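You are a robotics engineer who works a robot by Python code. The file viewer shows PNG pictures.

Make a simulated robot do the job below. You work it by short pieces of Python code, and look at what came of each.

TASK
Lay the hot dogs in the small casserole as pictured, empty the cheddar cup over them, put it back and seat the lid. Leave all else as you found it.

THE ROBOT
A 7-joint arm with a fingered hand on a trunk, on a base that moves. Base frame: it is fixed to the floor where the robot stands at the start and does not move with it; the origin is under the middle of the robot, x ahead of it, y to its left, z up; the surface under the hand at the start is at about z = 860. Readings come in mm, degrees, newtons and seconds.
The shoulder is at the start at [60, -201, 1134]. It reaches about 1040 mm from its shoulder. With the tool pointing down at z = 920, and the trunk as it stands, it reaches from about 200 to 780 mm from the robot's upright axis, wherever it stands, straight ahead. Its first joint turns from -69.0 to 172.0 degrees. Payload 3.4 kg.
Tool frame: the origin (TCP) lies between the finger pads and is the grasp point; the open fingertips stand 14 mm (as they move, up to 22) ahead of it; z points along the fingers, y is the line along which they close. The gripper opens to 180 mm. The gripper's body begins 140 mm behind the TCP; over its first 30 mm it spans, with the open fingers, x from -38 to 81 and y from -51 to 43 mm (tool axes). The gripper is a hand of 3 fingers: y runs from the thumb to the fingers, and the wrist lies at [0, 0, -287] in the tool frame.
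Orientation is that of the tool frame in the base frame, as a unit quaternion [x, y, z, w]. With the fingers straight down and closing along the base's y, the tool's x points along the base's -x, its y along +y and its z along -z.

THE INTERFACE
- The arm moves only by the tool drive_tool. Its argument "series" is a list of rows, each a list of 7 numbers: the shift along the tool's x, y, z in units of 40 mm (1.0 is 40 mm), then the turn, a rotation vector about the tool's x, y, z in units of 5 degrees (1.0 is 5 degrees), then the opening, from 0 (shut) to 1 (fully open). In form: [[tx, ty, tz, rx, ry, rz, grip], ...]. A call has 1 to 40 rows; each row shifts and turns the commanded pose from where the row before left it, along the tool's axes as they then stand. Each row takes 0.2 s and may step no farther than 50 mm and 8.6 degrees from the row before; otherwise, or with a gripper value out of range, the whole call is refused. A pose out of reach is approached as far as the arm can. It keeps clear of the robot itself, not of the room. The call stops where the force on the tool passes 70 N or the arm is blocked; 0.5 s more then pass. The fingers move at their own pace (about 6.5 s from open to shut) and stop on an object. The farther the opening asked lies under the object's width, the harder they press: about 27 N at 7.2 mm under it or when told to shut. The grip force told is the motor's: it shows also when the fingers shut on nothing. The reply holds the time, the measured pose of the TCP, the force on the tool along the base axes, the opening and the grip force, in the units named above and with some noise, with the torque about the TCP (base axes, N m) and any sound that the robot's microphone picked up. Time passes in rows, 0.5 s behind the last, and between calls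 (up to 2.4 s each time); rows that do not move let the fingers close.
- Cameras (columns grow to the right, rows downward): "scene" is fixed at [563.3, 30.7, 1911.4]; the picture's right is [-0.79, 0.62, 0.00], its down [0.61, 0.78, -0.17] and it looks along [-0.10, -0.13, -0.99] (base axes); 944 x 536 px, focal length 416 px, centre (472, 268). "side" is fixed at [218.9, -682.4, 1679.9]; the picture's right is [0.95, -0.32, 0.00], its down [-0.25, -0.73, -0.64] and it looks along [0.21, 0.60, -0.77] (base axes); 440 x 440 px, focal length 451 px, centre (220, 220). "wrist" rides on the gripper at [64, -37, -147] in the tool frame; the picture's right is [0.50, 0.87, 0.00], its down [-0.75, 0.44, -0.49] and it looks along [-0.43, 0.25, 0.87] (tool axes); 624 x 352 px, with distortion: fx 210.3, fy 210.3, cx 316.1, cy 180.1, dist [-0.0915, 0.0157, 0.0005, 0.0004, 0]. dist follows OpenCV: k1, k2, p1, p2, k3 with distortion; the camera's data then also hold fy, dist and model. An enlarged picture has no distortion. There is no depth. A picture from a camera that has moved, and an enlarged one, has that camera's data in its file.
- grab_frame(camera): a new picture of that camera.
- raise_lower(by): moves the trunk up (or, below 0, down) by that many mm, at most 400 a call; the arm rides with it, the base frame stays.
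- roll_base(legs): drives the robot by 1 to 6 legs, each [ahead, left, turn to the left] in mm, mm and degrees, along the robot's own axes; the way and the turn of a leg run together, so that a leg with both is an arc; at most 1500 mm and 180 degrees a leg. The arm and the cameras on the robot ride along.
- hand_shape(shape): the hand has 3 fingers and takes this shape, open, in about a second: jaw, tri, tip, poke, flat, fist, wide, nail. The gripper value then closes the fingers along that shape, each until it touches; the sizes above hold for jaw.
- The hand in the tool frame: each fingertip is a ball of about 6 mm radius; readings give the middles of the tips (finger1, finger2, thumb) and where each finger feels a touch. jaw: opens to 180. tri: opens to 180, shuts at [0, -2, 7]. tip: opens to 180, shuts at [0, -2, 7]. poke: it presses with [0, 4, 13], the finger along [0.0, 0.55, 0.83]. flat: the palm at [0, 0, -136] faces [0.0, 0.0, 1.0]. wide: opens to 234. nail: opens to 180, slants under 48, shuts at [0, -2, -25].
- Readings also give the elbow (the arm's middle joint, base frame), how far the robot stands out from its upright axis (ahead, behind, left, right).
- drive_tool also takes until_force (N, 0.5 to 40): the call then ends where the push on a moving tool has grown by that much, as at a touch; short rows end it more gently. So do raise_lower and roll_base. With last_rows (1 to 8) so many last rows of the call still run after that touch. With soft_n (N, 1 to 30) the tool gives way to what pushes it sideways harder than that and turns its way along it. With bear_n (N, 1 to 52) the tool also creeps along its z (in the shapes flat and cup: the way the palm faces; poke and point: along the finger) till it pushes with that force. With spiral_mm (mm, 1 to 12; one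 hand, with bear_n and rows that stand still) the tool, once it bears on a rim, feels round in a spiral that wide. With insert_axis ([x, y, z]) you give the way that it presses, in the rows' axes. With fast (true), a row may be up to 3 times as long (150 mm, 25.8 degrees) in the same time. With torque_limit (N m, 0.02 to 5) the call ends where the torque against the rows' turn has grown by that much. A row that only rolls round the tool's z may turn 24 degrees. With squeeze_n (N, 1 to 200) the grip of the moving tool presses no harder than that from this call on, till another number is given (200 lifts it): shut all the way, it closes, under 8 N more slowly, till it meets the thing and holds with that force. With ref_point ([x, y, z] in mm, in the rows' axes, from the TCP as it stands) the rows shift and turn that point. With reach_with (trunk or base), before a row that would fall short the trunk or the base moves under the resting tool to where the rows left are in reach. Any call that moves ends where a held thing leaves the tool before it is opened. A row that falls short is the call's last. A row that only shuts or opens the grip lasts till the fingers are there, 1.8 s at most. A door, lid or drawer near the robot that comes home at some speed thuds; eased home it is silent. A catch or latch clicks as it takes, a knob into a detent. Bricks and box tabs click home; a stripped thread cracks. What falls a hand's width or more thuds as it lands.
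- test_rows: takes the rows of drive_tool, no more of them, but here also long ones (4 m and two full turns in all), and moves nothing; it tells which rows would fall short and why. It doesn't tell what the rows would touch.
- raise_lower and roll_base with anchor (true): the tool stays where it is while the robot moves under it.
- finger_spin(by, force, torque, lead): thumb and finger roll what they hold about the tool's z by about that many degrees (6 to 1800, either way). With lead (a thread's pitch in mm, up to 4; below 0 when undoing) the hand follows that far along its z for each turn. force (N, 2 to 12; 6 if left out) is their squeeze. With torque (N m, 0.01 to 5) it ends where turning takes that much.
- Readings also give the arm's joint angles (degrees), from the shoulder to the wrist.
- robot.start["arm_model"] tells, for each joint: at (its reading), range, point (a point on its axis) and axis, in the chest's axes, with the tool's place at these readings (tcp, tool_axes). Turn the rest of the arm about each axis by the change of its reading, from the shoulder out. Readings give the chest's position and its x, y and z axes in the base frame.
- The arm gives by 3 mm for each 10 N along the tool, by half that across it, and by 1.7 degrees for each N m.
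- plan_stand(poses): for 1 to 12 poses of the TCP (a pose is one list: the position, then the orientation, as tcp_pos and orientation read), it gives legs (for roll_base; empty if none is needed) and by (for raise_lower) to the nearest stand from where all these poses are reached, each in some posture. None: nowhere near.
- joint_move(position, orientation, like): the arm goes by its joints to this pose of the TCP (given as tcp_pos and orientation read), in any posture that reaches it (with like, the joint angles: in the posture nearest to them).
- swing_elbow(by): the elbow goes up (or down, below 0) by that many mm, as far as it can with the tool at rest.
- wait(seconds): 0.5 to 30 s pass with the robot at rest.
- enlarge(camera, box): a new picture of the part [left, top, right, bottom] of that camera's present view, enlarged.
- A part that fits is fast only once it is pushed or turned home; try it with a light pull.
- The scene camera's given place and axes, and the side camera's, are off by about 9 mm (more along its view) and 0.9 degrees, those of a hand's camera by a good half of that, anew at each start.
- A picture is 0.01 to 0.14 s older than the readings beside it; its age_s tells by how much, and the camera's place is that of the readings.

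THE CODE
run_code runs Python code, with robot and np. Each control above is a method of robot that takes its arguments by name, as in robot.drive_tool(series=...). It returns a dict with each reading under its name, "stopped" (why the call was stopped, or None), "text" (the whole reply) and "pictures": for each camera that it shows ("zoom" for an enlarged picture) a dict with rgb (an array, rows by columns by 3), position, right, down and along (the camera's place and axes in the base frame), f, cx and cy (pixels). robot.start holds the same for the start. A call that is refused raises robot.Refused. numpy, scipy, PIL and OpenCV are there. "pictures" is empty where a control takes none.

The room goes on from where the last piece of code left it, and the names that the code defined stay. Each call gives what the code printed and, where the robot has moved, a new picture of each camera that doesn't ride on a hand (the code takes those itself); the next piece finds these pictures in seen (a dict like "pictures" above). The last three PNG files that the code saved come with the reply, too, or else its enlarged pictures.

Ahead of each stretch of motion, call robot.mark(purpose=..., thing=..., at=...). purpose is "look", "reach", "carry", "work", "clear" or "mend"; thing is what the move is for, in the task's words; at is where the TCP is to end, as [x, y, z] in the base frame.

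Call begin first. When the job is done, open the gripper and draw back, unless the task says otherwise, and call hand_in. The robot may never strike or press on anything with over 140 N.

Request:
begin()

```text
The code runs in /workdir/runs/start0.
clock: 0.0
tcp_pos: [417.7, -317.5, 1020.4]
orientation: [-0.001, 1.0, -0.001, -0.001]
contact_force: [0.1, -0.1, 0.7]
wrist_torque: [-0.01, 0.01, 0.03]
width: 179.8
gripper_force: 0.1
shape: jaw
fingertips: [[83.4, 48.1, 7.3], [-82.9, 48.3, 6.6], [0.6, -96.0, 7.4]]
joint angles: [99.5, 71.4, -63.9, 112.5, -78.3, 115.5, 133.8]
elbow: [210.8, -555.6, 1149.6]
trunk travel left (down, up): [-242.0, 300.0]
robot x, y, heading: [-1.1, -0.0, -0.2]
stands out: [521.0, 255.0, 238.0, 641.0]
chest position: [43.1, -6.8, 1135.6]
chest axes: [[0.9907, 0.0007, -0.1362], [0.0, 1.0, 0.0054], [0.1362, -0.0054, 0.9907]]
at 0 s; pictures: scene, side
```

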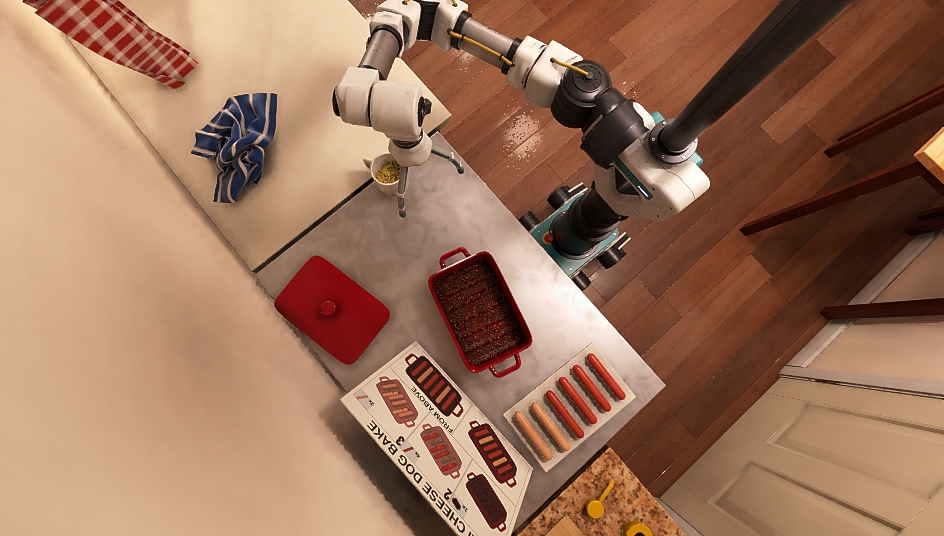

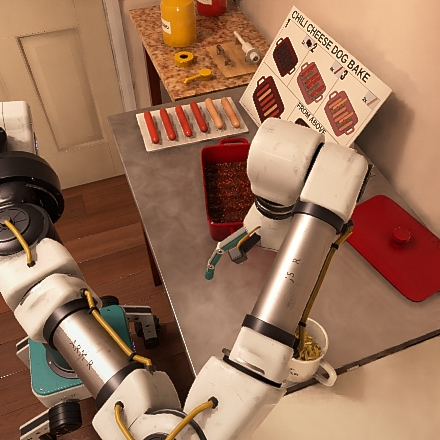

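```python
from PIL import Image
import cv2, json
def sv(rgb,name,s=1):
    im=Image.fromarray(np.asarray(rgb).astype(np.uint8))
    if s!=1: im=im.resize((int(im.width*s),int(im.height*s)),Image.LANCZOS)
    im.save(name)
print({k:v for k,v in robot.start.items() if k not in('pictures','text')})
z1=robot.enlarge(camera='scene',box=[330,330,550,536]); print(z1['text'])
z2=robot.enlarge(camera='side',box=[230,0,400,170])
z3=robot.enlarge(camera='scene',box=[410,230,650,480])
for i,z in enumerate((z1,z2,z3)):
    p=z['pictures']['zoom']; print({k:(v if k!='rgb' else v.shape) for k,v in p.items()}); sv(p['rgb'],f'z{i}.png')
```

```text
{'stopped': None, 'clock': 0.0, 'tcp_pos': [417.7, -317.5, 1020.4], 'orientation': [-0.001, 1.0, -0.001, -0.001], 'contact_force': [0.1, -0.1, 0.7], 'wrist_torque': [-0.01, 0.01, 0.03], 'width': 179.8, 'gripper_force': 0.1, 'shape': 'jaw', 'fingertips': [[83.4, 48.1, 7.3], [-82.9, 48.3, 6.6], [0.6, -96.0, 7.4]], 'joint angles': [99.5, 71.4, -63.9, 112.5, -78.3, 115.5, 133.8], 'elbow': [210.8, -555.6, 1149.6], 'trunk travel left (down, up)': [-242.0, 300.0], 'robot x, y, heading': [-1.1, -0.0, -0.2], 'stands out': [521.0, 255.0, 238.0, 641.0], 'chest position': [43.1, -6.8, 1135.6], 'chest axes': [[0.9907, 0.0007, -0.1362], [0.0, 1.0, 0.0054], [0.1362, -0.0054, 0.9907]], 'arm_model': {'at': [99.53, 71.35, -63.88, 112.47, -78.27, 115.47, 133.84], 'range': [[-66.0, 170.0], [-23.0, 147.0], [-147.0, 147.0], [2.0, 144.0], [-164.0, 164.0], [-115.0, 115.0], [-172.0, 172.0]], 'point': [[16.5, -119.9, 0.9], [16.5, -194.8, 1.3], [52.8, -304.2, 8.1], [162.0, -550.1, 42.5], [247.4, -503.0, 109.2], [343.5, -303.1, 225.5], [351.1, -303.6, 171.0]], 'axis': [[-0.0007, -1.0, 0.0054], [0.1685, -0.0054, -0.9857], [0.3145, -0.9474, 0.059], [-0.5626, -0.136, 0.8155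], [0.5863, 0.6298, 0.5095], [-0.6851, 0.7211, -0.103], [0.1381, -0.0103, -0.9904]], 'slides': [False, False, False, False, False, False, False], 'tcp': [383.2, -306.0, -59.0], 'tool_axes': [[-0.9904, -0.0002, -0.1381], [0.0012, 0.9999, -0.0102], [0.1381, -0.0103, -0.9904]]}}
2.60 times; it has an f, cx and cy of its own
{'position': array([ 563.3,   30.7, 1911.4]), 'right': array([-0.7865,  0.6176,  0.    ]), 'down': array([ 0.6092,  0.7757, -0.1651]), 'along': array([-0.102 , -0.1298, -0.9863]), 'f': 1083.7, 'cx': 555.3, 'cy': -161.3, 'age_s': 0.035, 'rgb': (536, 944, 3)}
{'position': array([ 218.9, -682.4, 1679.9]), 'right': array([ 0.9458, -0.3247,  0.    ]), 'down': array([-0.2498, -0.7275, -0.639 ]), 'along': array([ 0.2075,  0.6044, -0.7692]), 'f': 1167.2, 'cx': -25.9, 'cy': 569.4, 'age_s': 0.037, 'rgb': (440, 440, 3)}
{'position': array([ 563.3,   30.7, 1911.4]), 'right': array([-0.7865,  0.6176,  0.    ]), 'down': array([ 0.6092,  0.7757, -0.1651]), 'along': array([-0.102 , -0.1298, -0.9863]), 'f': 893.0, 'cx': 347.6, 'cy': 81.5, 'age_s': 0.035, 'rgb': (536, 944, 3)}
at 0 s; pictures: z0.png, z1.png, z2.png
```

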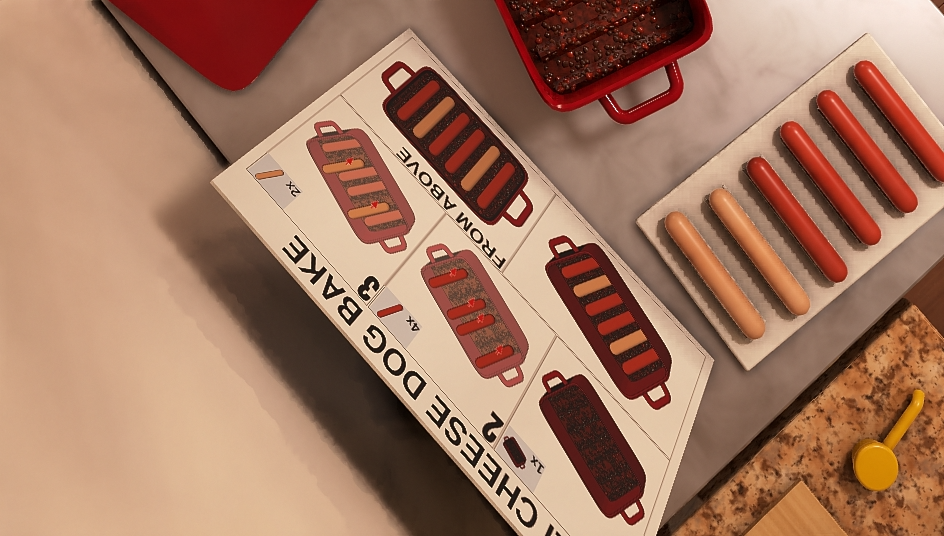

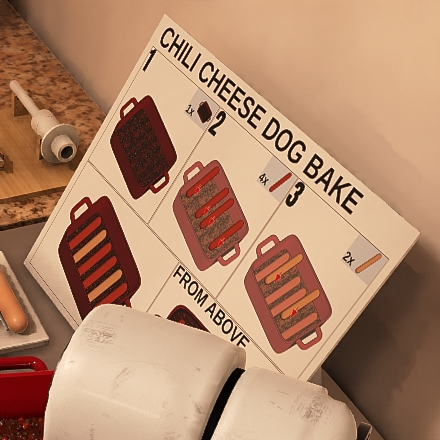

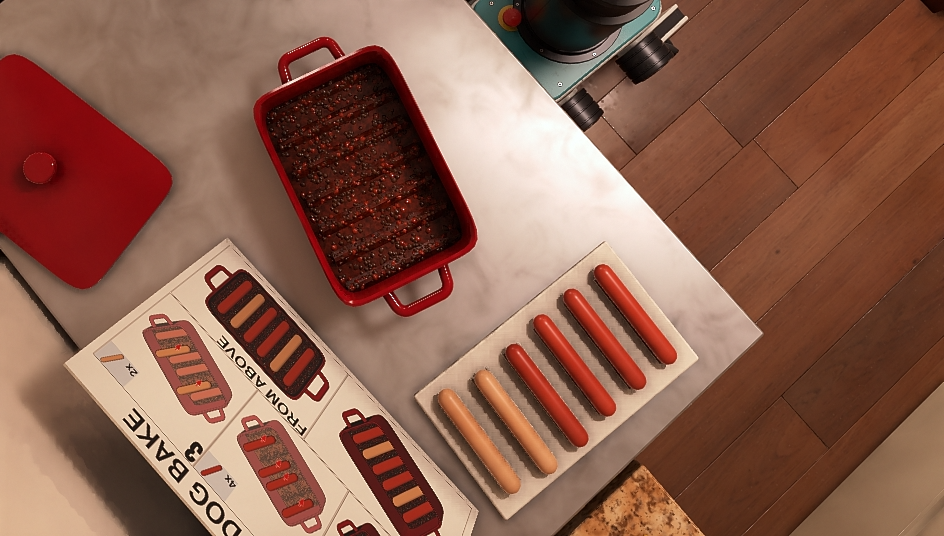

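```python
def zoom(cam,box,name=None):
    p=robot.enlarge(camera=cam,box=box)['pictures']['zoom']
    if name: sv(p['rgb'],name)
    return p
Zc=zoom('scene',[420,240,545,385],'z0.png')
Zcard=zoom('scene',[390,340,480,430],'z1.png')
Zcup=zoom('scene',[340,130,440,220],'z2.png')
```

```text
at 0 s; pictures: z0.png, z1.png, z2.png
```

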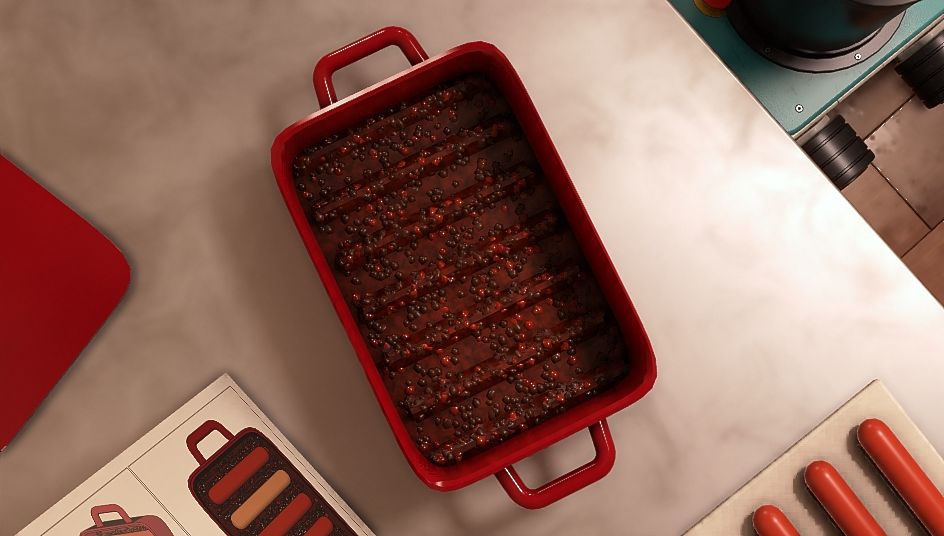

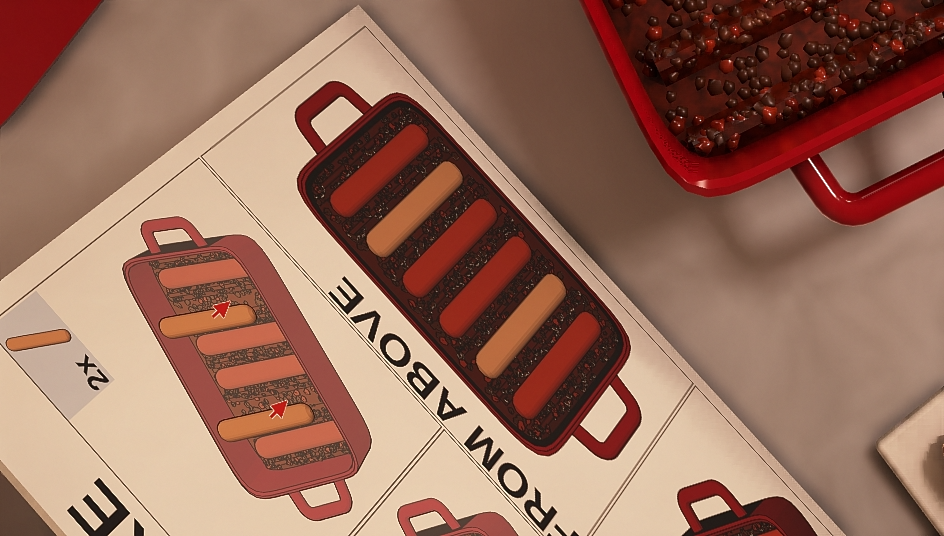

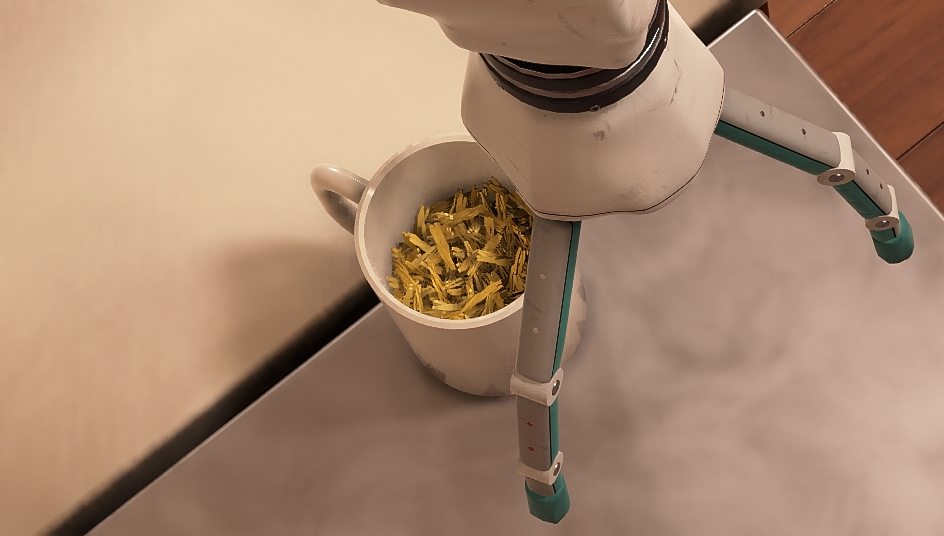

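```python
Scup=zoom('side',[265,305,355,395]); sv(Scup['rgb'],'z0.png',2)
Sc=zoom('side',[125,85,285,245]); sv(Sc['rgb'],'z1.png',2)
W0=robot.grab_frame(camera='wrist')['pictures']['wrist']; sv(W0['rgb'],'z2.png',2)
print({k:(v if k!='rgb' else v.shape) for k,v in W0.items()})
```

```text
{'position': array([ 353.1, -353.7, 1166.5]), 'right': array([-0.4994,  0.8664,  0.002 ]), 'down': array([0.7552, 0.4341, 0.4911]), 'along': array([ 0.4246,  0.2467, -0.8711]), 'f': 210.3, 'cx': 316.1, 'cy': 180.1, 'fy': 210.3, 'dist': array([-0.0915,  0.0157,  0.0005,  0.0004,  0.    ]), 'model': 'radial', 'age_s': 0.037, 'rgb': (352, 624, 3)}
at 0 s; pictures: z0.png, z1.png, z2.png
```

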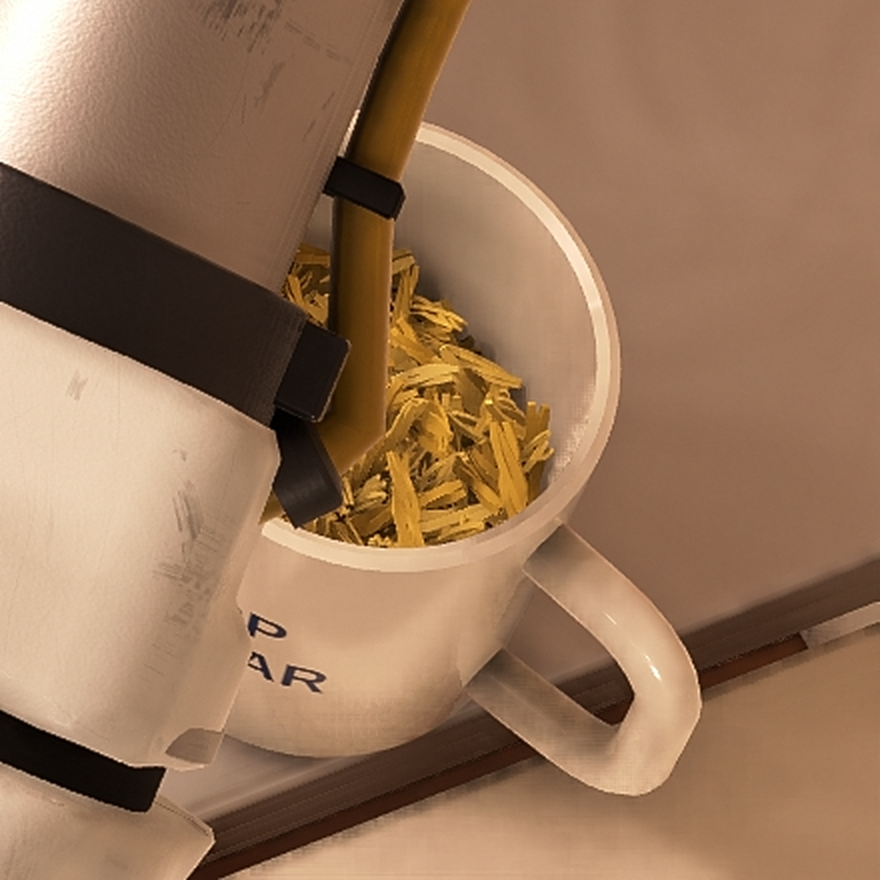

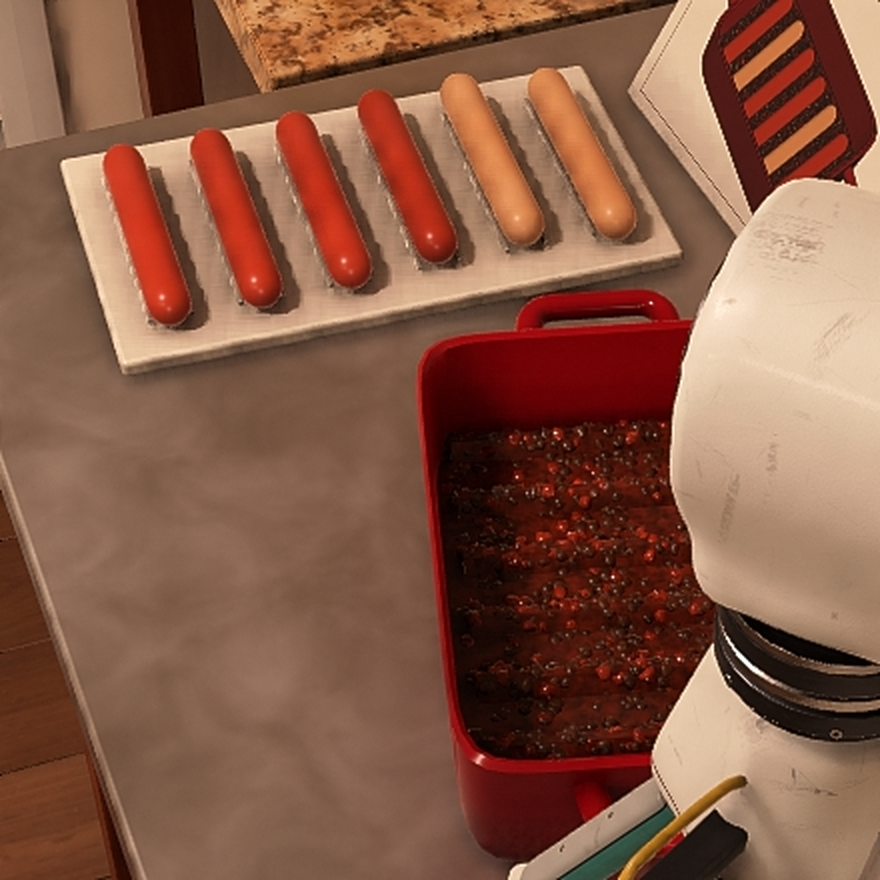

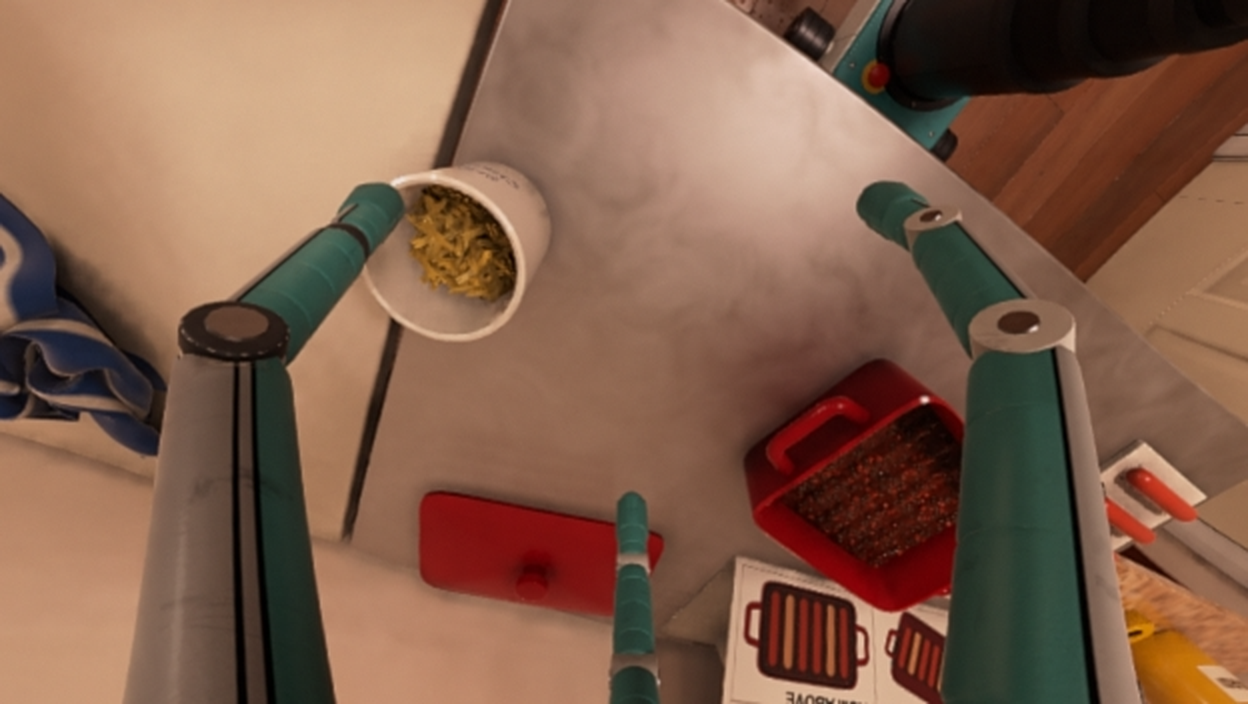

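```python
from scipy.spatial.transform import Rotation as Rot
from scipy.optimize import least_squares
np.set_printoptions(precision=1,suppress=True,linewidth=160)
def ray(p,u,v):
    x=(u-p['cx'])/p['f']; y=(v-p['cy'])/p.get('fy',p['f'])
    if 'dist' in p and p['dist'] is not None:
        K=np.array([[p['f'],0,p['cx']],[0,p.get('fy',p['f']),p['cy']],[0,0,1]])
        x,y=cv2.undistortPointsIter(np.array([[[u,v]]],float),K,np.array(p['dist'],float),None,None,(3,100,1e-9))[0,0]
    d=np.array(p['right'])*x+np.array(p['down'])*y+np.array(p['along'])
    return np.array(p['position'],float),d/np.linalg.norm(d)
def onz(p,u,v,z):
    o,d=ray(p,u,v); return o+d*(z-o[2])/d[2]
def proj(p,X):
    X=np.atleast_2d(X)-np.array(p['position'])
    c=np.stack([X@np.array(p['right']),X@np.array(p['down']),X@np.array(p['along'])],1)
    x=c[:,0]/c[:,2]; y=c[:,1]/c[:,2]
    if 'dist' in p and p['dist'] is not None:
        k1,k2,p1,p2,k3=p['dist']; r2=x*x+y*y; s=1+k1*r2+k2*r2*r2+k3*r2**3
        x,y=x*s+2*p1*x*y+p2*(r2+2*x*x), y*s+p1*(r2+2*y*y)+2*p2*x*y
    return np.stack([p['cx']+p['f']*x,p['cy']+p.get('fy',p['f'])*y],1).squeeze()
def tri(*obs):
    A=np.zeros((3,3));b=np.zeros(3);rs=[ray(*o) for o in obs]
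    for o,d in rs:
        M=np.eye(3)-np.outer(d,d);A+=M;b+=M@o
    X=np.linalg.solve(A,b)
    return X,np.array([np.linalg.norm(np.cross(X-o,d)) for o,d in rs])
Zd=zoom('scene',[500,340,640,475],'z0.png')
Zl=zoom('scene',[265,245,400,375],'z1.png')
Sl=zoom('side',[320,185,440,305]); sv(Sl['rgb'],'z2.png',2)
```

```text
at 0 s; pictures: z0.png, z1.png, z2.png
```

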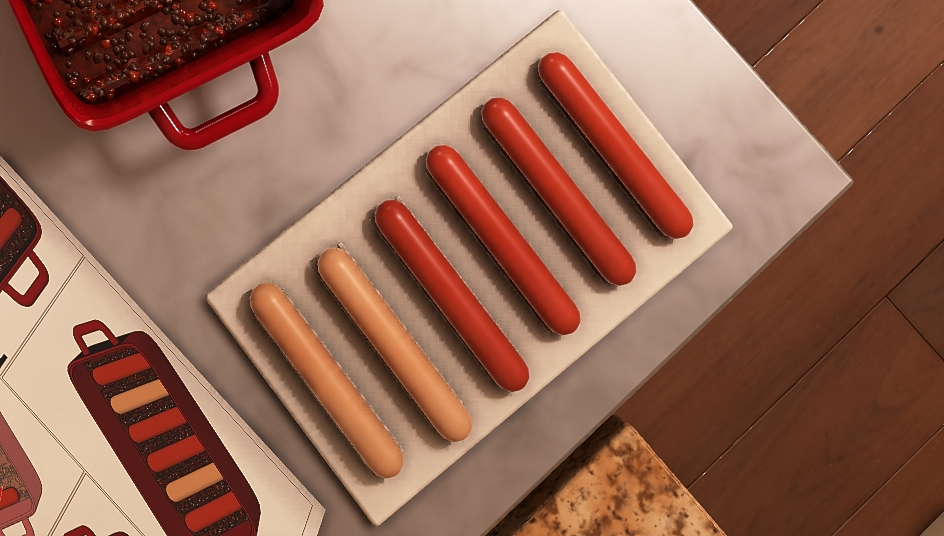

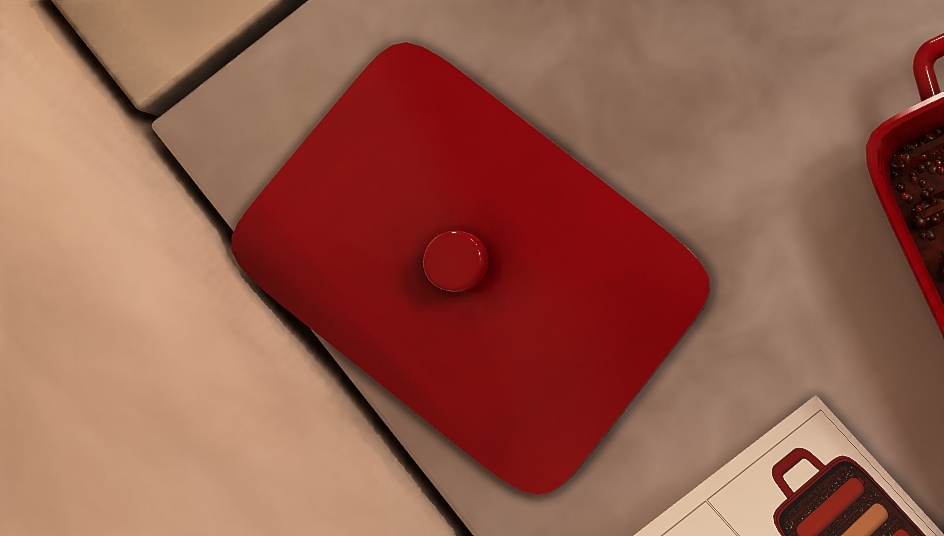

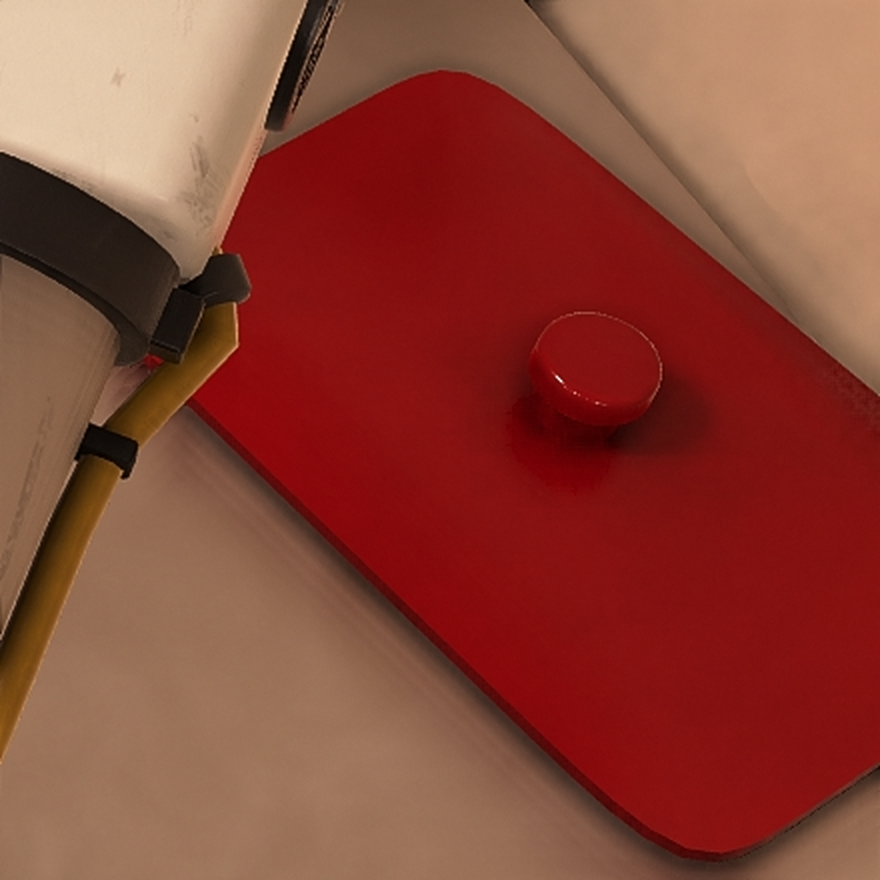

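```python
Wcup=zoom('wrist',[160,60,310,190],'z0.png')
Wc=zoom('wrist',[350,160,510,320],'z1.png')
Wl=zoom('wrist',[190,225,350,325],'z2.png')
for p in (Wcup,Wc,Wl): print({k:(v if k!='rgb' else v.shape) for k,v in p.items()})
sv(Wcup['rgb'],'z0.png',2);sv(Wc['rgb'],'z1.png',2);sv(Wl['rgb'],'z2.png',2)
```

```text
{'position': array([ 353.1, -353.7, 1166.5]), 'right': array([-0.5,  0.9,  0. ]), 'down': array([0.8, 0.4, 0.5]), 'along': array([ 0.4,  0.2, -0.9]), 'f': 522.8, 'cx': 530.2, 'cy': 324.3, 'age_s': 0.037, 'rgb': (350, 624, 3)}
{'position': array([ 353.1, -353.7, 1166.5]), 'right': array([-0.5,  0.9,  0. ]), 'down': array([0.8, 0.4, 0.5]), 'along': array([ 0.4,  0.2, -0.9]), 'f': 413.9, 'cx': 65.4, 'cy': 42.9, 'age_s': 0.037, 'rgb': (350, 624, 3)}
{'position': array([ 353.1, -353.7, 1166.5]), 'right': array([-0.5,  0.9,  0. ]), 'down': array([0.8, 0.4, 0.5]), 'along': array([ 0.4,  0.2, -0.9]), 'f': 662.7, 'cx': 470.6, 'cy': -142.5, 'age_s': 0.037, 'rgb': (350, 624, 3)}
at 0 s; pictures: z0.png, z1.png, z2.png
```

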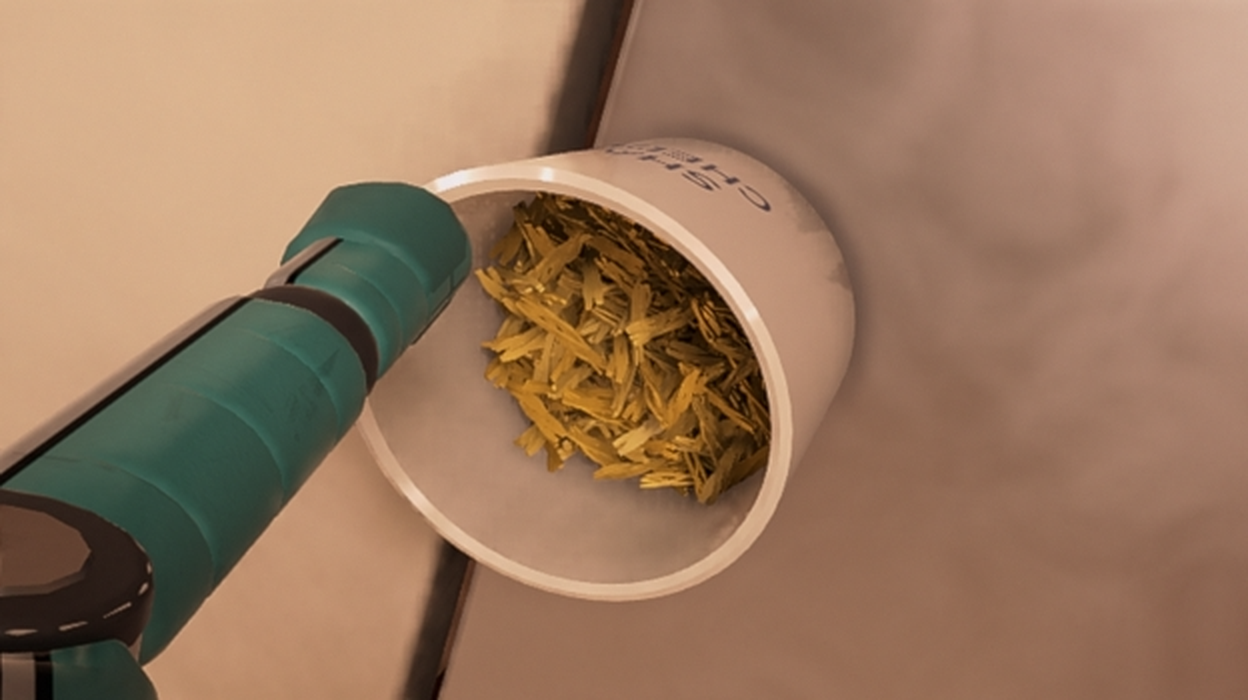

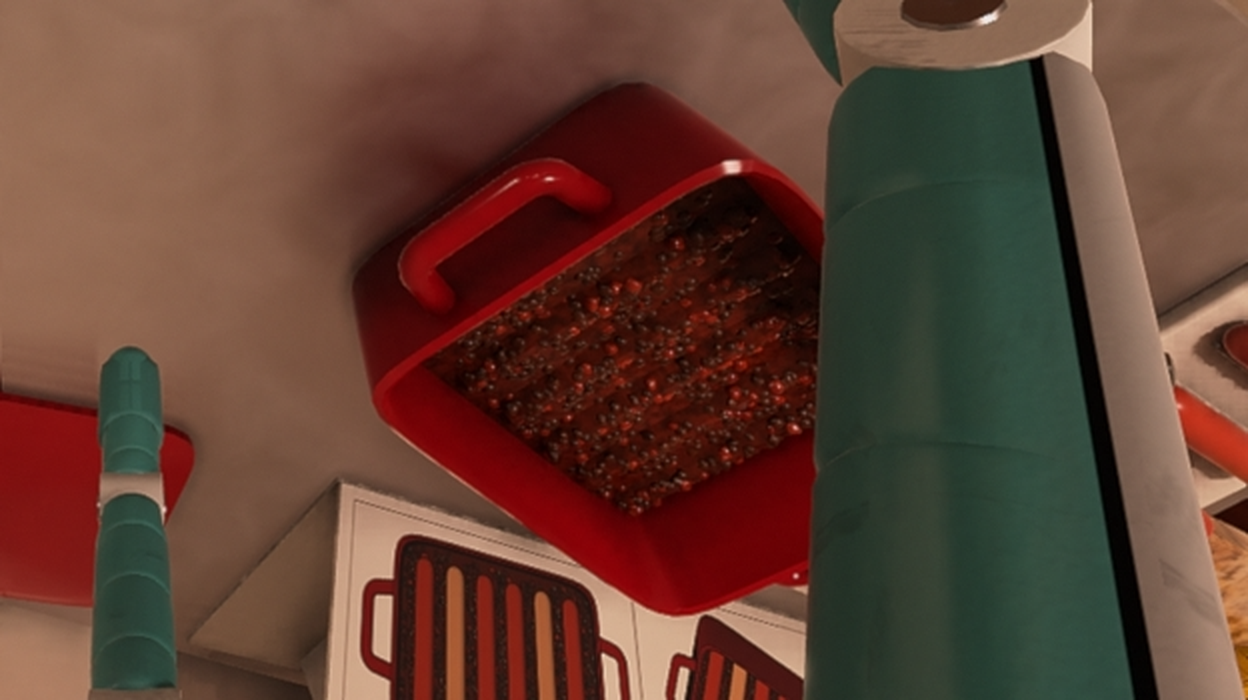

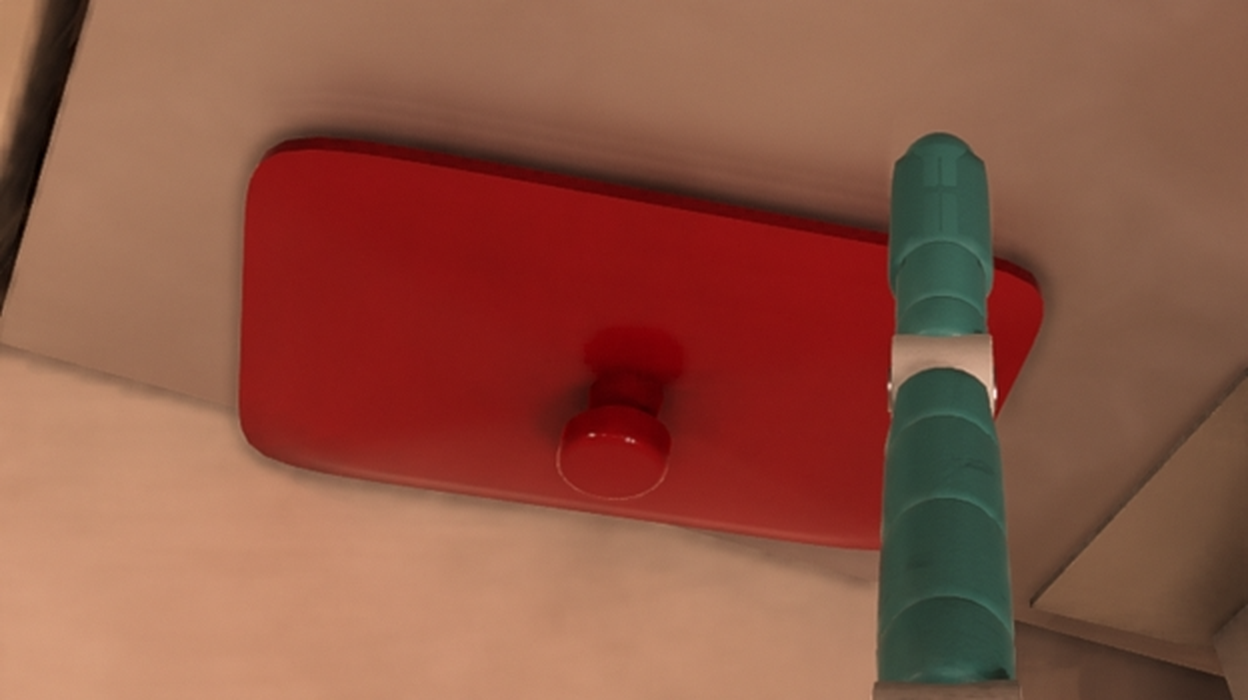

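```python
def h(p,u,v): return (p,(u+.5)/2-.5,(v+.5)/2-.5)
pts={
'trayA':[(Zd,559,11),h(Sc,124,367)],'trayB':[(Zd,732,226),h(Sc,61,160)],'trayC':[(Zd,376,525),h(Sc,583,66)],'trayD':[(Zd,207,297),h(Sc,682,254)],
'knob':[(Zl,453,262),h(Sl,598,360),h(Wl,612,462)],
'card1':[(Zc,226,373),h(Wc,341,481)],'card2':[(Zd,325,511),h(Sc,628,91)],
'tabfar':[(Zl,152,124),h(Wl,0,343)],
'rim_nn':[(Zc,492,46),h(Sc,468,757),h(Wc,735,165)],
'rim_fn':[(Zc,276,140),h(Wc,377,398)],
'rim_fp':[(Zc,432,488),h(Wc,680,612)],
'rim_np':[(Zc,654,380),h(Sc,428,350)],
}
for k,o in pts.items(): print(k,*tri(*o))
r=robot.start
def pose(r): return np.array(r['tcp_pos']),Rot.from_quat(r['orientation'])
P,R=pose(r)
tips=P+R.apply(r['fingertips']);print(tips)
print(proj(Zcup,tips),proj(W0,tips)*2,proj(robot.start['pictures']['side'],tips))
dogs_px=[((553,67),(678,223)),((497,113),(620,270)),((442,161),(564,319)),((391,216),(513,376)),((335,263),(456,425)),((266,299),(387,461))]
for a,b in dogs_px:
    A=onz(Zd,*a,878);B=onz(Zd,*b,878);print((A+B)/2,np.linalg.norm(A-B),np.degrees(np.arctan2(*(B-A)[1::-1])))
Sf=zoom('side',[185,215,265,295]); sv(Sf['rgb'],'z0.png',2)
print(proj(Sf,tips)*2)
```

```text
trayA [335.2 222.9 882.6] [6.5 6.5]
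trayB [338.9 380.6 889.5] [5.8 5.8]
trayC [617.5 376.5 887.3] [0.9 0.9]
trayD [614.5 218.8 881.7] [1.9 1.9]
knob [ 792.5 -235.2  900.3] [4.7 1.4 5.7]
card1 [669.7 -42.8 868.3] [9.1 9.1]
card2 [635.8 354.3 882.1] [1.5 1.5]
tabfar [ 901.7 -434.1  858.6] [1.8 1.8]
rim_nn [ 398.6 -100.6  937.6] [11.3  2.4  9. ]
rim_fn [ 548.7 -135.3  937.5] [9.3 9.3]
rim_fp [601.3  96.2 935.1] [11.5 11.5]
rim_np [457.5 126.7 939. ] [5.4 5.4]
[[ 334.2 -269.6 1013.2]
 [ 500.5 -269.  1013.5]
 [ 417.3 -413.5 1013.2]]
[[946.6 235.4]
 [598.7 495.4]
 [547.6  83.7]] [[859.2 213.5]
 [631.1 500.4]
 [399.5 214.3]] [[205.7 275.6]
 [292.6 250.1]
 [283.1 333.8]]
[365.9 302.6 878. ] 116.22385308774378 89.50877638278308
[411.  301.9 878. ] 115.41610234401038 89.1827498623766
[455.8 302.6 878. ] 114.93844422363965 89.09601602190786
[500.8 308.3 878. ] 115.1133878237657 89.07161476225534
[544.9 308.4 878. ] 115.09870913409209 88.81426023574413
[590.2 298.8 878. ] 114.84196447510303 89.16289205109129
[[ 227.3  666.4]
 [1183.4  385.9]
 [1079.5 1307.1]]
at 0 s; pictures: z0.png
```

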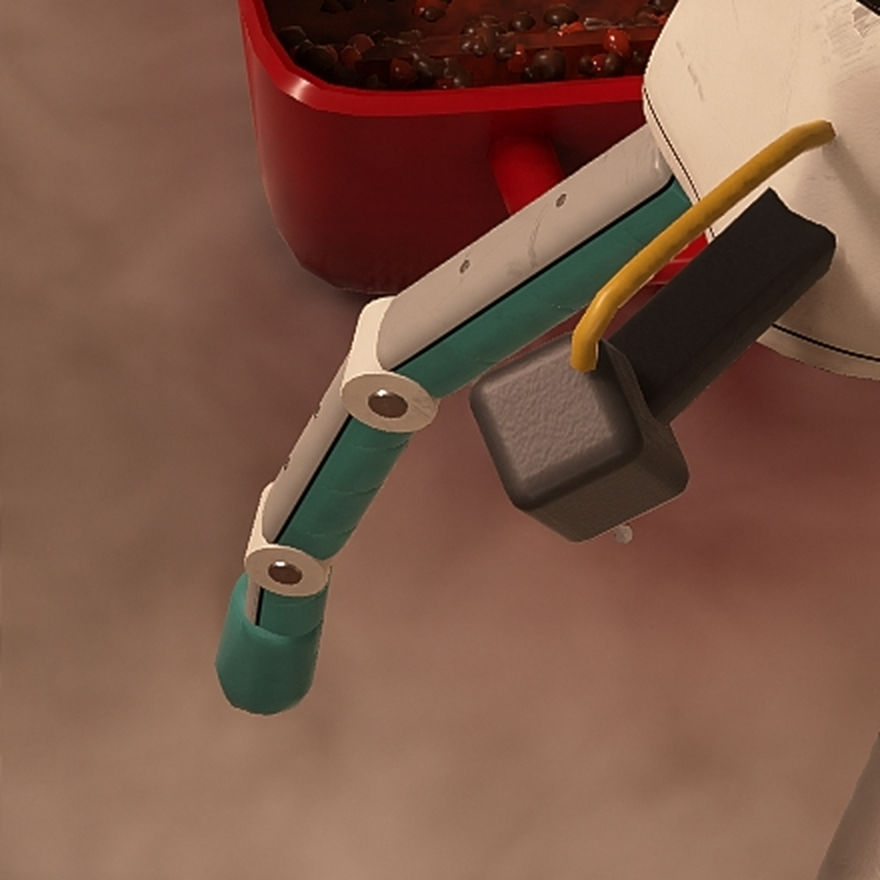

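```python
CAL={'scene':np.zeros(6),'side':np.zeros(6),'wrist':np.zeros(6)}
def camname(p):
    q=np.array(p['position'])
    if np.linalg.norm(q-[563.3,30.7,1911.4])<2: return 'scene'
    if np.linalg.norm(q-[218.9,-682.4,1679.9])<2: return 'side'
    return 'wrist'
def C(p,cal=None):
    c=(cal or CAL)[camname(p)]
    M=np.stack([p['right'],p['down'],p['along']],1).astype(float)
    q={k:v for k,v in p.items()}
    q['position']=np.array(p['position'])+M@c[:3]
    M2=M@Rot.from_rotvec(np.radians(c[3:])).as_matrix()
    q['right'],q['down'],q['along']=M2.T
    return q
known=[((Zcup,893,245),tips[0],1.5),((Zcup,548,503),tips[1],1.5),(h(Sf,263,677),tips[0],1.5),(h(Wl,940,166),tips[1],0.7)]
sig={k:1.0 for k in pts}
for k in pts:
    if k.startswith('rim'): sig[k]=3
zpri={'tabfar':(860,2),'card1':(861,3),'card2':(861,3)}
samez=[['trayA','trayB','trayC','trayD'],['rim_nn','rim_fn','rim_fp','rim_np'],['card1','card2']]
def BA(verbose=True):
    global CAL,PT
    keys=list(pts)
    x0=np.concatenate([CAL['scene'],CAL['side'],CAL['wrist']]+[tri(*[(C(o[0]),o[1],o[2]) for o in pts[k]])[0] for k in keys])
    def e(o,X,cal):
        q=C(o[0],cal); d=np.dot(X-q['position'],q['along'])
        return (proj(q,X)-o[1:])*d/q['f']
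    def res(x):
        cal={'scene':x[:6],'side':x[6:12],'wrist':x[12:18]}
        X=dict(zip(keys,x[18:].reshape(-1,3)))
        s=np.array([5,5,9,.6,.6,.6])
        r=[x[:6]/s,x[6:12]/s,x[12:18]/(s*.55)]
        for k in keys:
            for o in pts[k]: r.append(e(o,X[k],cal)/sig.get(k,1.))
        for o,Xk,sg in known: r.append(e(o,Xk,cal)/sg)
        for k,(z,sg) in zpri.items(): r.append([(X[k][2]-z)/sg])
        for g in samez:
            z=np.array([X[k][2] for k in g]); r.append((z-z.mean())/0.5)
        return np.concatenate(r)
    s=least_squares(res,x0,loss='soft_l1')
    CAL={'scene':s.x[:6],'side':s.x[6:12],'wrist':s.x[12:18]}
    PT=dict(zip(keys,s.x[18:].reshape(-1,3)))
    if verbose:
        for k in CAL: print(k,np.round(CAL[k],2).tolist())
        for k in keys: print(k,PT[k],[round(float(np.linalg.norm(e(o,PT[k],CAL))),1) for o in pts[k]])
        print([round(float(np.linalg.norm(e(o,Xk,CAL))),1) for o,Xk,sg in known],s.cost)
BA()
Wf1=zoom('wrist',[410,75,470,135]);Wf3=zoom('wrist',[160,75,220,135])
def draw(p,X,name,s=2,rad=None,cal=True,col=(0,255,0)):
    im=cv2.resize(np.ascontiguousarray(p['rgb']).astype(np.uint8),None,fx=s,fy=s,interpolation=cv2.INTER_CUBIC)
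    q=C(p) if cal else p
    for x in np.atleast_2d(X):
        d=np.dot(x-q['position'],q['along'])
        if d<=0: continue
        uv=(proj(q,x)+.5)*s-.5
        if np.abs(uv).max()>1e4: continue
        cv2.circle(im,tuple(int(round(a)) for a in uv),1 if rad is None else int(rad*q['f']*s/d),col,1)
    sv(im,name)
draw(Wf1,tips,'z0.png',rad=6);draw(Wf3,tips,'z1.png',rad=6)
```

```text
scene [2.59, -0.51, -20.33, -0.1, 1.01, 0.52]
side [-0.04, -1.51, 6.47, -0.09, -0.46, -0.32]
wrist [-0.5, 1.59, 5.86, 0.14, 0.11, 0.11]
trayA [322.  246.4 866. ] [0.3, 0.4]
trayB [325.5 414.2 866.1] [0.4, 0.7]
trayC [613.  406.2 866.1] [0.6, 0.6]
trayD [608.2 239.7 866. ] [0.3, 0.4]
knob [ 782.7 -230.9  900.5] [0.0, 0.4, 0.4]
card1 [665.9 -35.6 862. ] [0.4, 0.4]
card2 [631.5 382.2 862. ] [0.2, 0.2]
tabfar [ 887.  -428.3  861. ] [0.2, 0.3]
rim_nn [392.4 -90.7 929.1] [0.8, 1.1, 1.8]
rim_fn [ 543.3 -129.   929.2] [1.8, 3.3]
rim_fp [599.5 107.8 929.1] [2.4, 2.8]
rim_np [447.4 143.4 929.1] [1.2, 1.7]
[0.7, 1.5, 0.6, 0.3] 8.608353343595729
at 0 s; pictures: z0.png, z1.png
```

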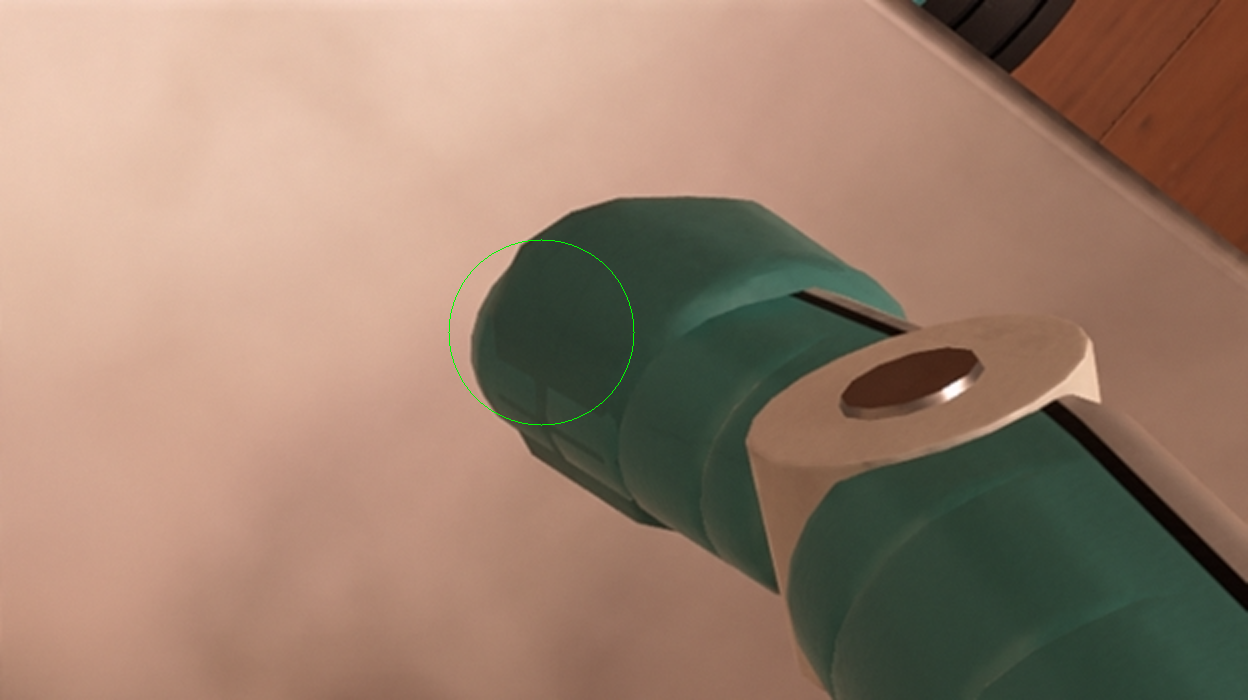

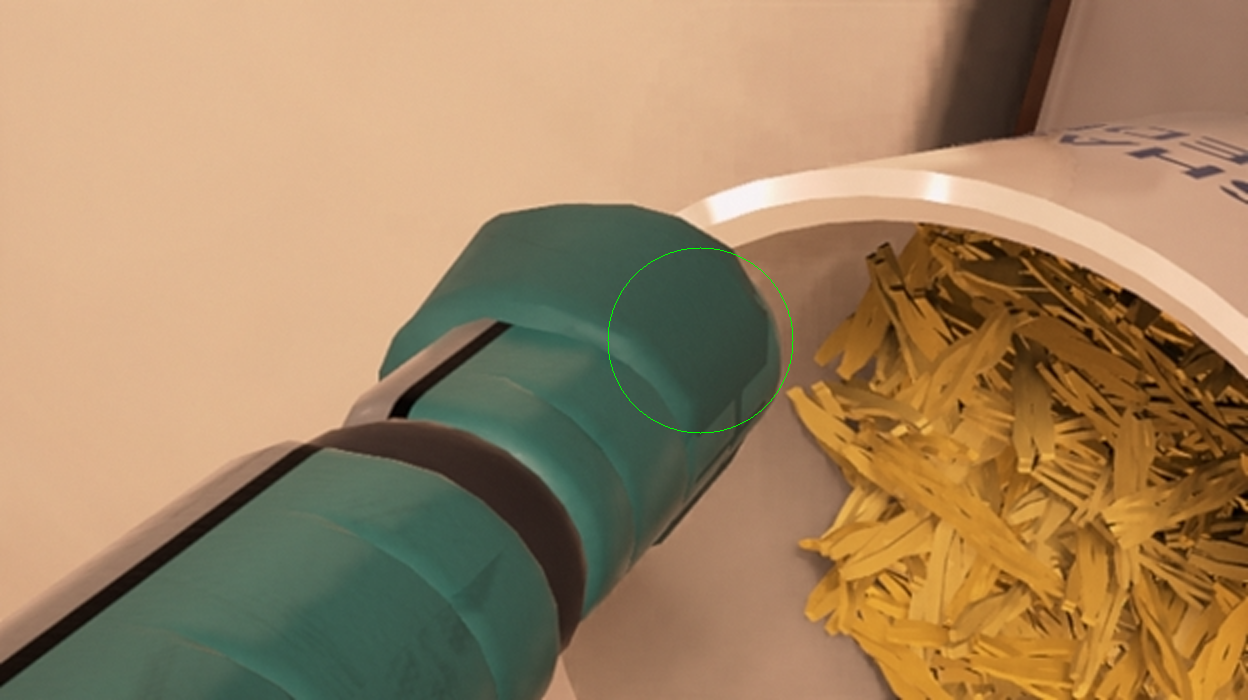

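```python
known+= [(h(Wf1,565,343),tips[0],0.8),(h(Wf3,688,345),tips[2],0.8)]
BA()
def rect(p,O,ex,ey,xr,yr,s=4):
    q=C(p)
    xs=np.arange(xr[0],xr[1],1/s);ys=np.arange(yr[0],yr[1],1/s)
    G=np.array(O)[None,None]+xs[None,:,None]*np.array(ex)+ys[:,None,None]*np.array(ey)
    uv=proj(q,G.reshape(-1,3)).reshape(len(ys),len(xs),2).astype(np.float32)
    return cv2.remap(np.ascontiguousarray(p['rgb']).astype(np.uint8),uv[...,0],uv[...,1],cv2.INTER_CUBIC)
def grid(im,xr,yr,s=4,st=20,g=1.0):
    im=(255*(im/255.)**g).astype(np.uint8).copy()
    for x in range(int(np.ceil(xr[0]/st)*st),int(xr[1]),st):
        u=int((x-xr[0])*s); cv2.line(im,(u,0),(u,10),(0,255,0),1); cv2.putText(im,str(x),(u+2,20),0,.35,(0,255,0))
        for y in range(int(np.ceil(yr[0]/st)*st),int(yr[1]),st):
            cv2.drawMarker(im,(u,int((y-yr[0])*s)),(0,255,255),cv2.MARKER_CROSS,5)
    for y in range(int(np.ceil(yr[0]/st)*st),int(yr[1]),st):
        v=int((y-yr[0])*s); cv2.putText(im,str(y),(2,v+4),0,.35,(0,255,0))
    return im
Dc=np.mean([PT[k] for k in samez[1]],0)
e=PT['rim_fp']+PT['rim_np']-PT['rim_fn']-PT['rim_nn'];Dyaw=np.degrees(np.arctan2(e[1],e[0]))-90;print(Dc,Dyaw)
def ax(yaw): a=np.radians(yaw);return np.array([np.cos(a),np.sin(a),0]),np.array([-np.sin(a),np.cos(a),0])
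ex,ey=ax(Dyaw)
sv(grid(rect(Zc,Dc,ey,ex,(-180,180),(-110,110)),(-180,180),(-110,110),g=.7),'z0.png')
O=Dc.copy();O[2]=880
sv(np.vstack([grid(rect(p,O,ey,ex,(-150,150),(-100,100)),(-150,150),(-100,100),g=.55) for p in (Zc,Sc)]),'z1.png')
# card plane
ct1=tri((C(z1['pictures']['zoom']),211,182),(C(z2['pictures']['zoom']),420,234));ct2=tri((C(z1['pictures']['zoom']),342,95),(C(z2['pictures']['zoom']),420,234))
print(ct1)
cx_=PT['card1']-PT['card2'];cx_/=np.linalg.norm(cx_);cy_=PT['card1']-ct1[0];print(np.linalg.norm(cy_),cy_@cx_);cy_-=cx_*(cy_@cx_);cy_/=np.linalg.norm(cy_)
sv(grid(rect(Zcard,PT['card1'],cx_,cy_,(-210,0),(-120,0),s=6),(-210,0),(-120,0),s=6,g=.7),'z2.png')
```

```text
scene [2.5, -0.59, -19.39, -0.09, 1.02, 0.48]
side [0.06, -1.49, 7.12, -0.1, -0.47, -0.35]
wrist [-0.75, 0.52, 6.99, -0.0, 0.13, 0.05]
trayA [321.7 246.  865.9] [0.3, 0.4]
trayB [325.1 413.6 866. ] [0.3, 0.7]
trayC [612.4 405.8 865.9] [0.6, 0.6]
trayD [607.7 239.4 865.9] [0.3, 0.4]
knob [ 782.4 -230.7  900.5] [0.0, 0.4, 0.4]
card1 [665.6 -35.7 861.9] [0.3, 0.4]
card2 [630.9 381.8 861.8] [0.2, 0.2]
tabfar [ 886.7 -427.7  861.2] [0.2, 0.3]
rim_nn [392.3 -90.9 928.7] [0.9, 1.4, 2.0]
rim_fn [ 543.1 -129.1  928.7] [1.8, 3.2]
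rim_fp [599.2 107.6 928.6] [2.4, 2.8]
rim_np [447.1 143.2 928.6] [1.2, 1.5]
[0.6, 1.4, 0.7, 1.1, 0.6, 0.3] 9.619204675030149
[495.4   7.7 928.7] -13.250823820168591
(array([ 817. ,  -21.6, 1121.1]), array([0.3, 0.3]))
300.49013318419134 1.4344548159616388
at 0 s; pictures: z0.png, z1.png, z2.png
```

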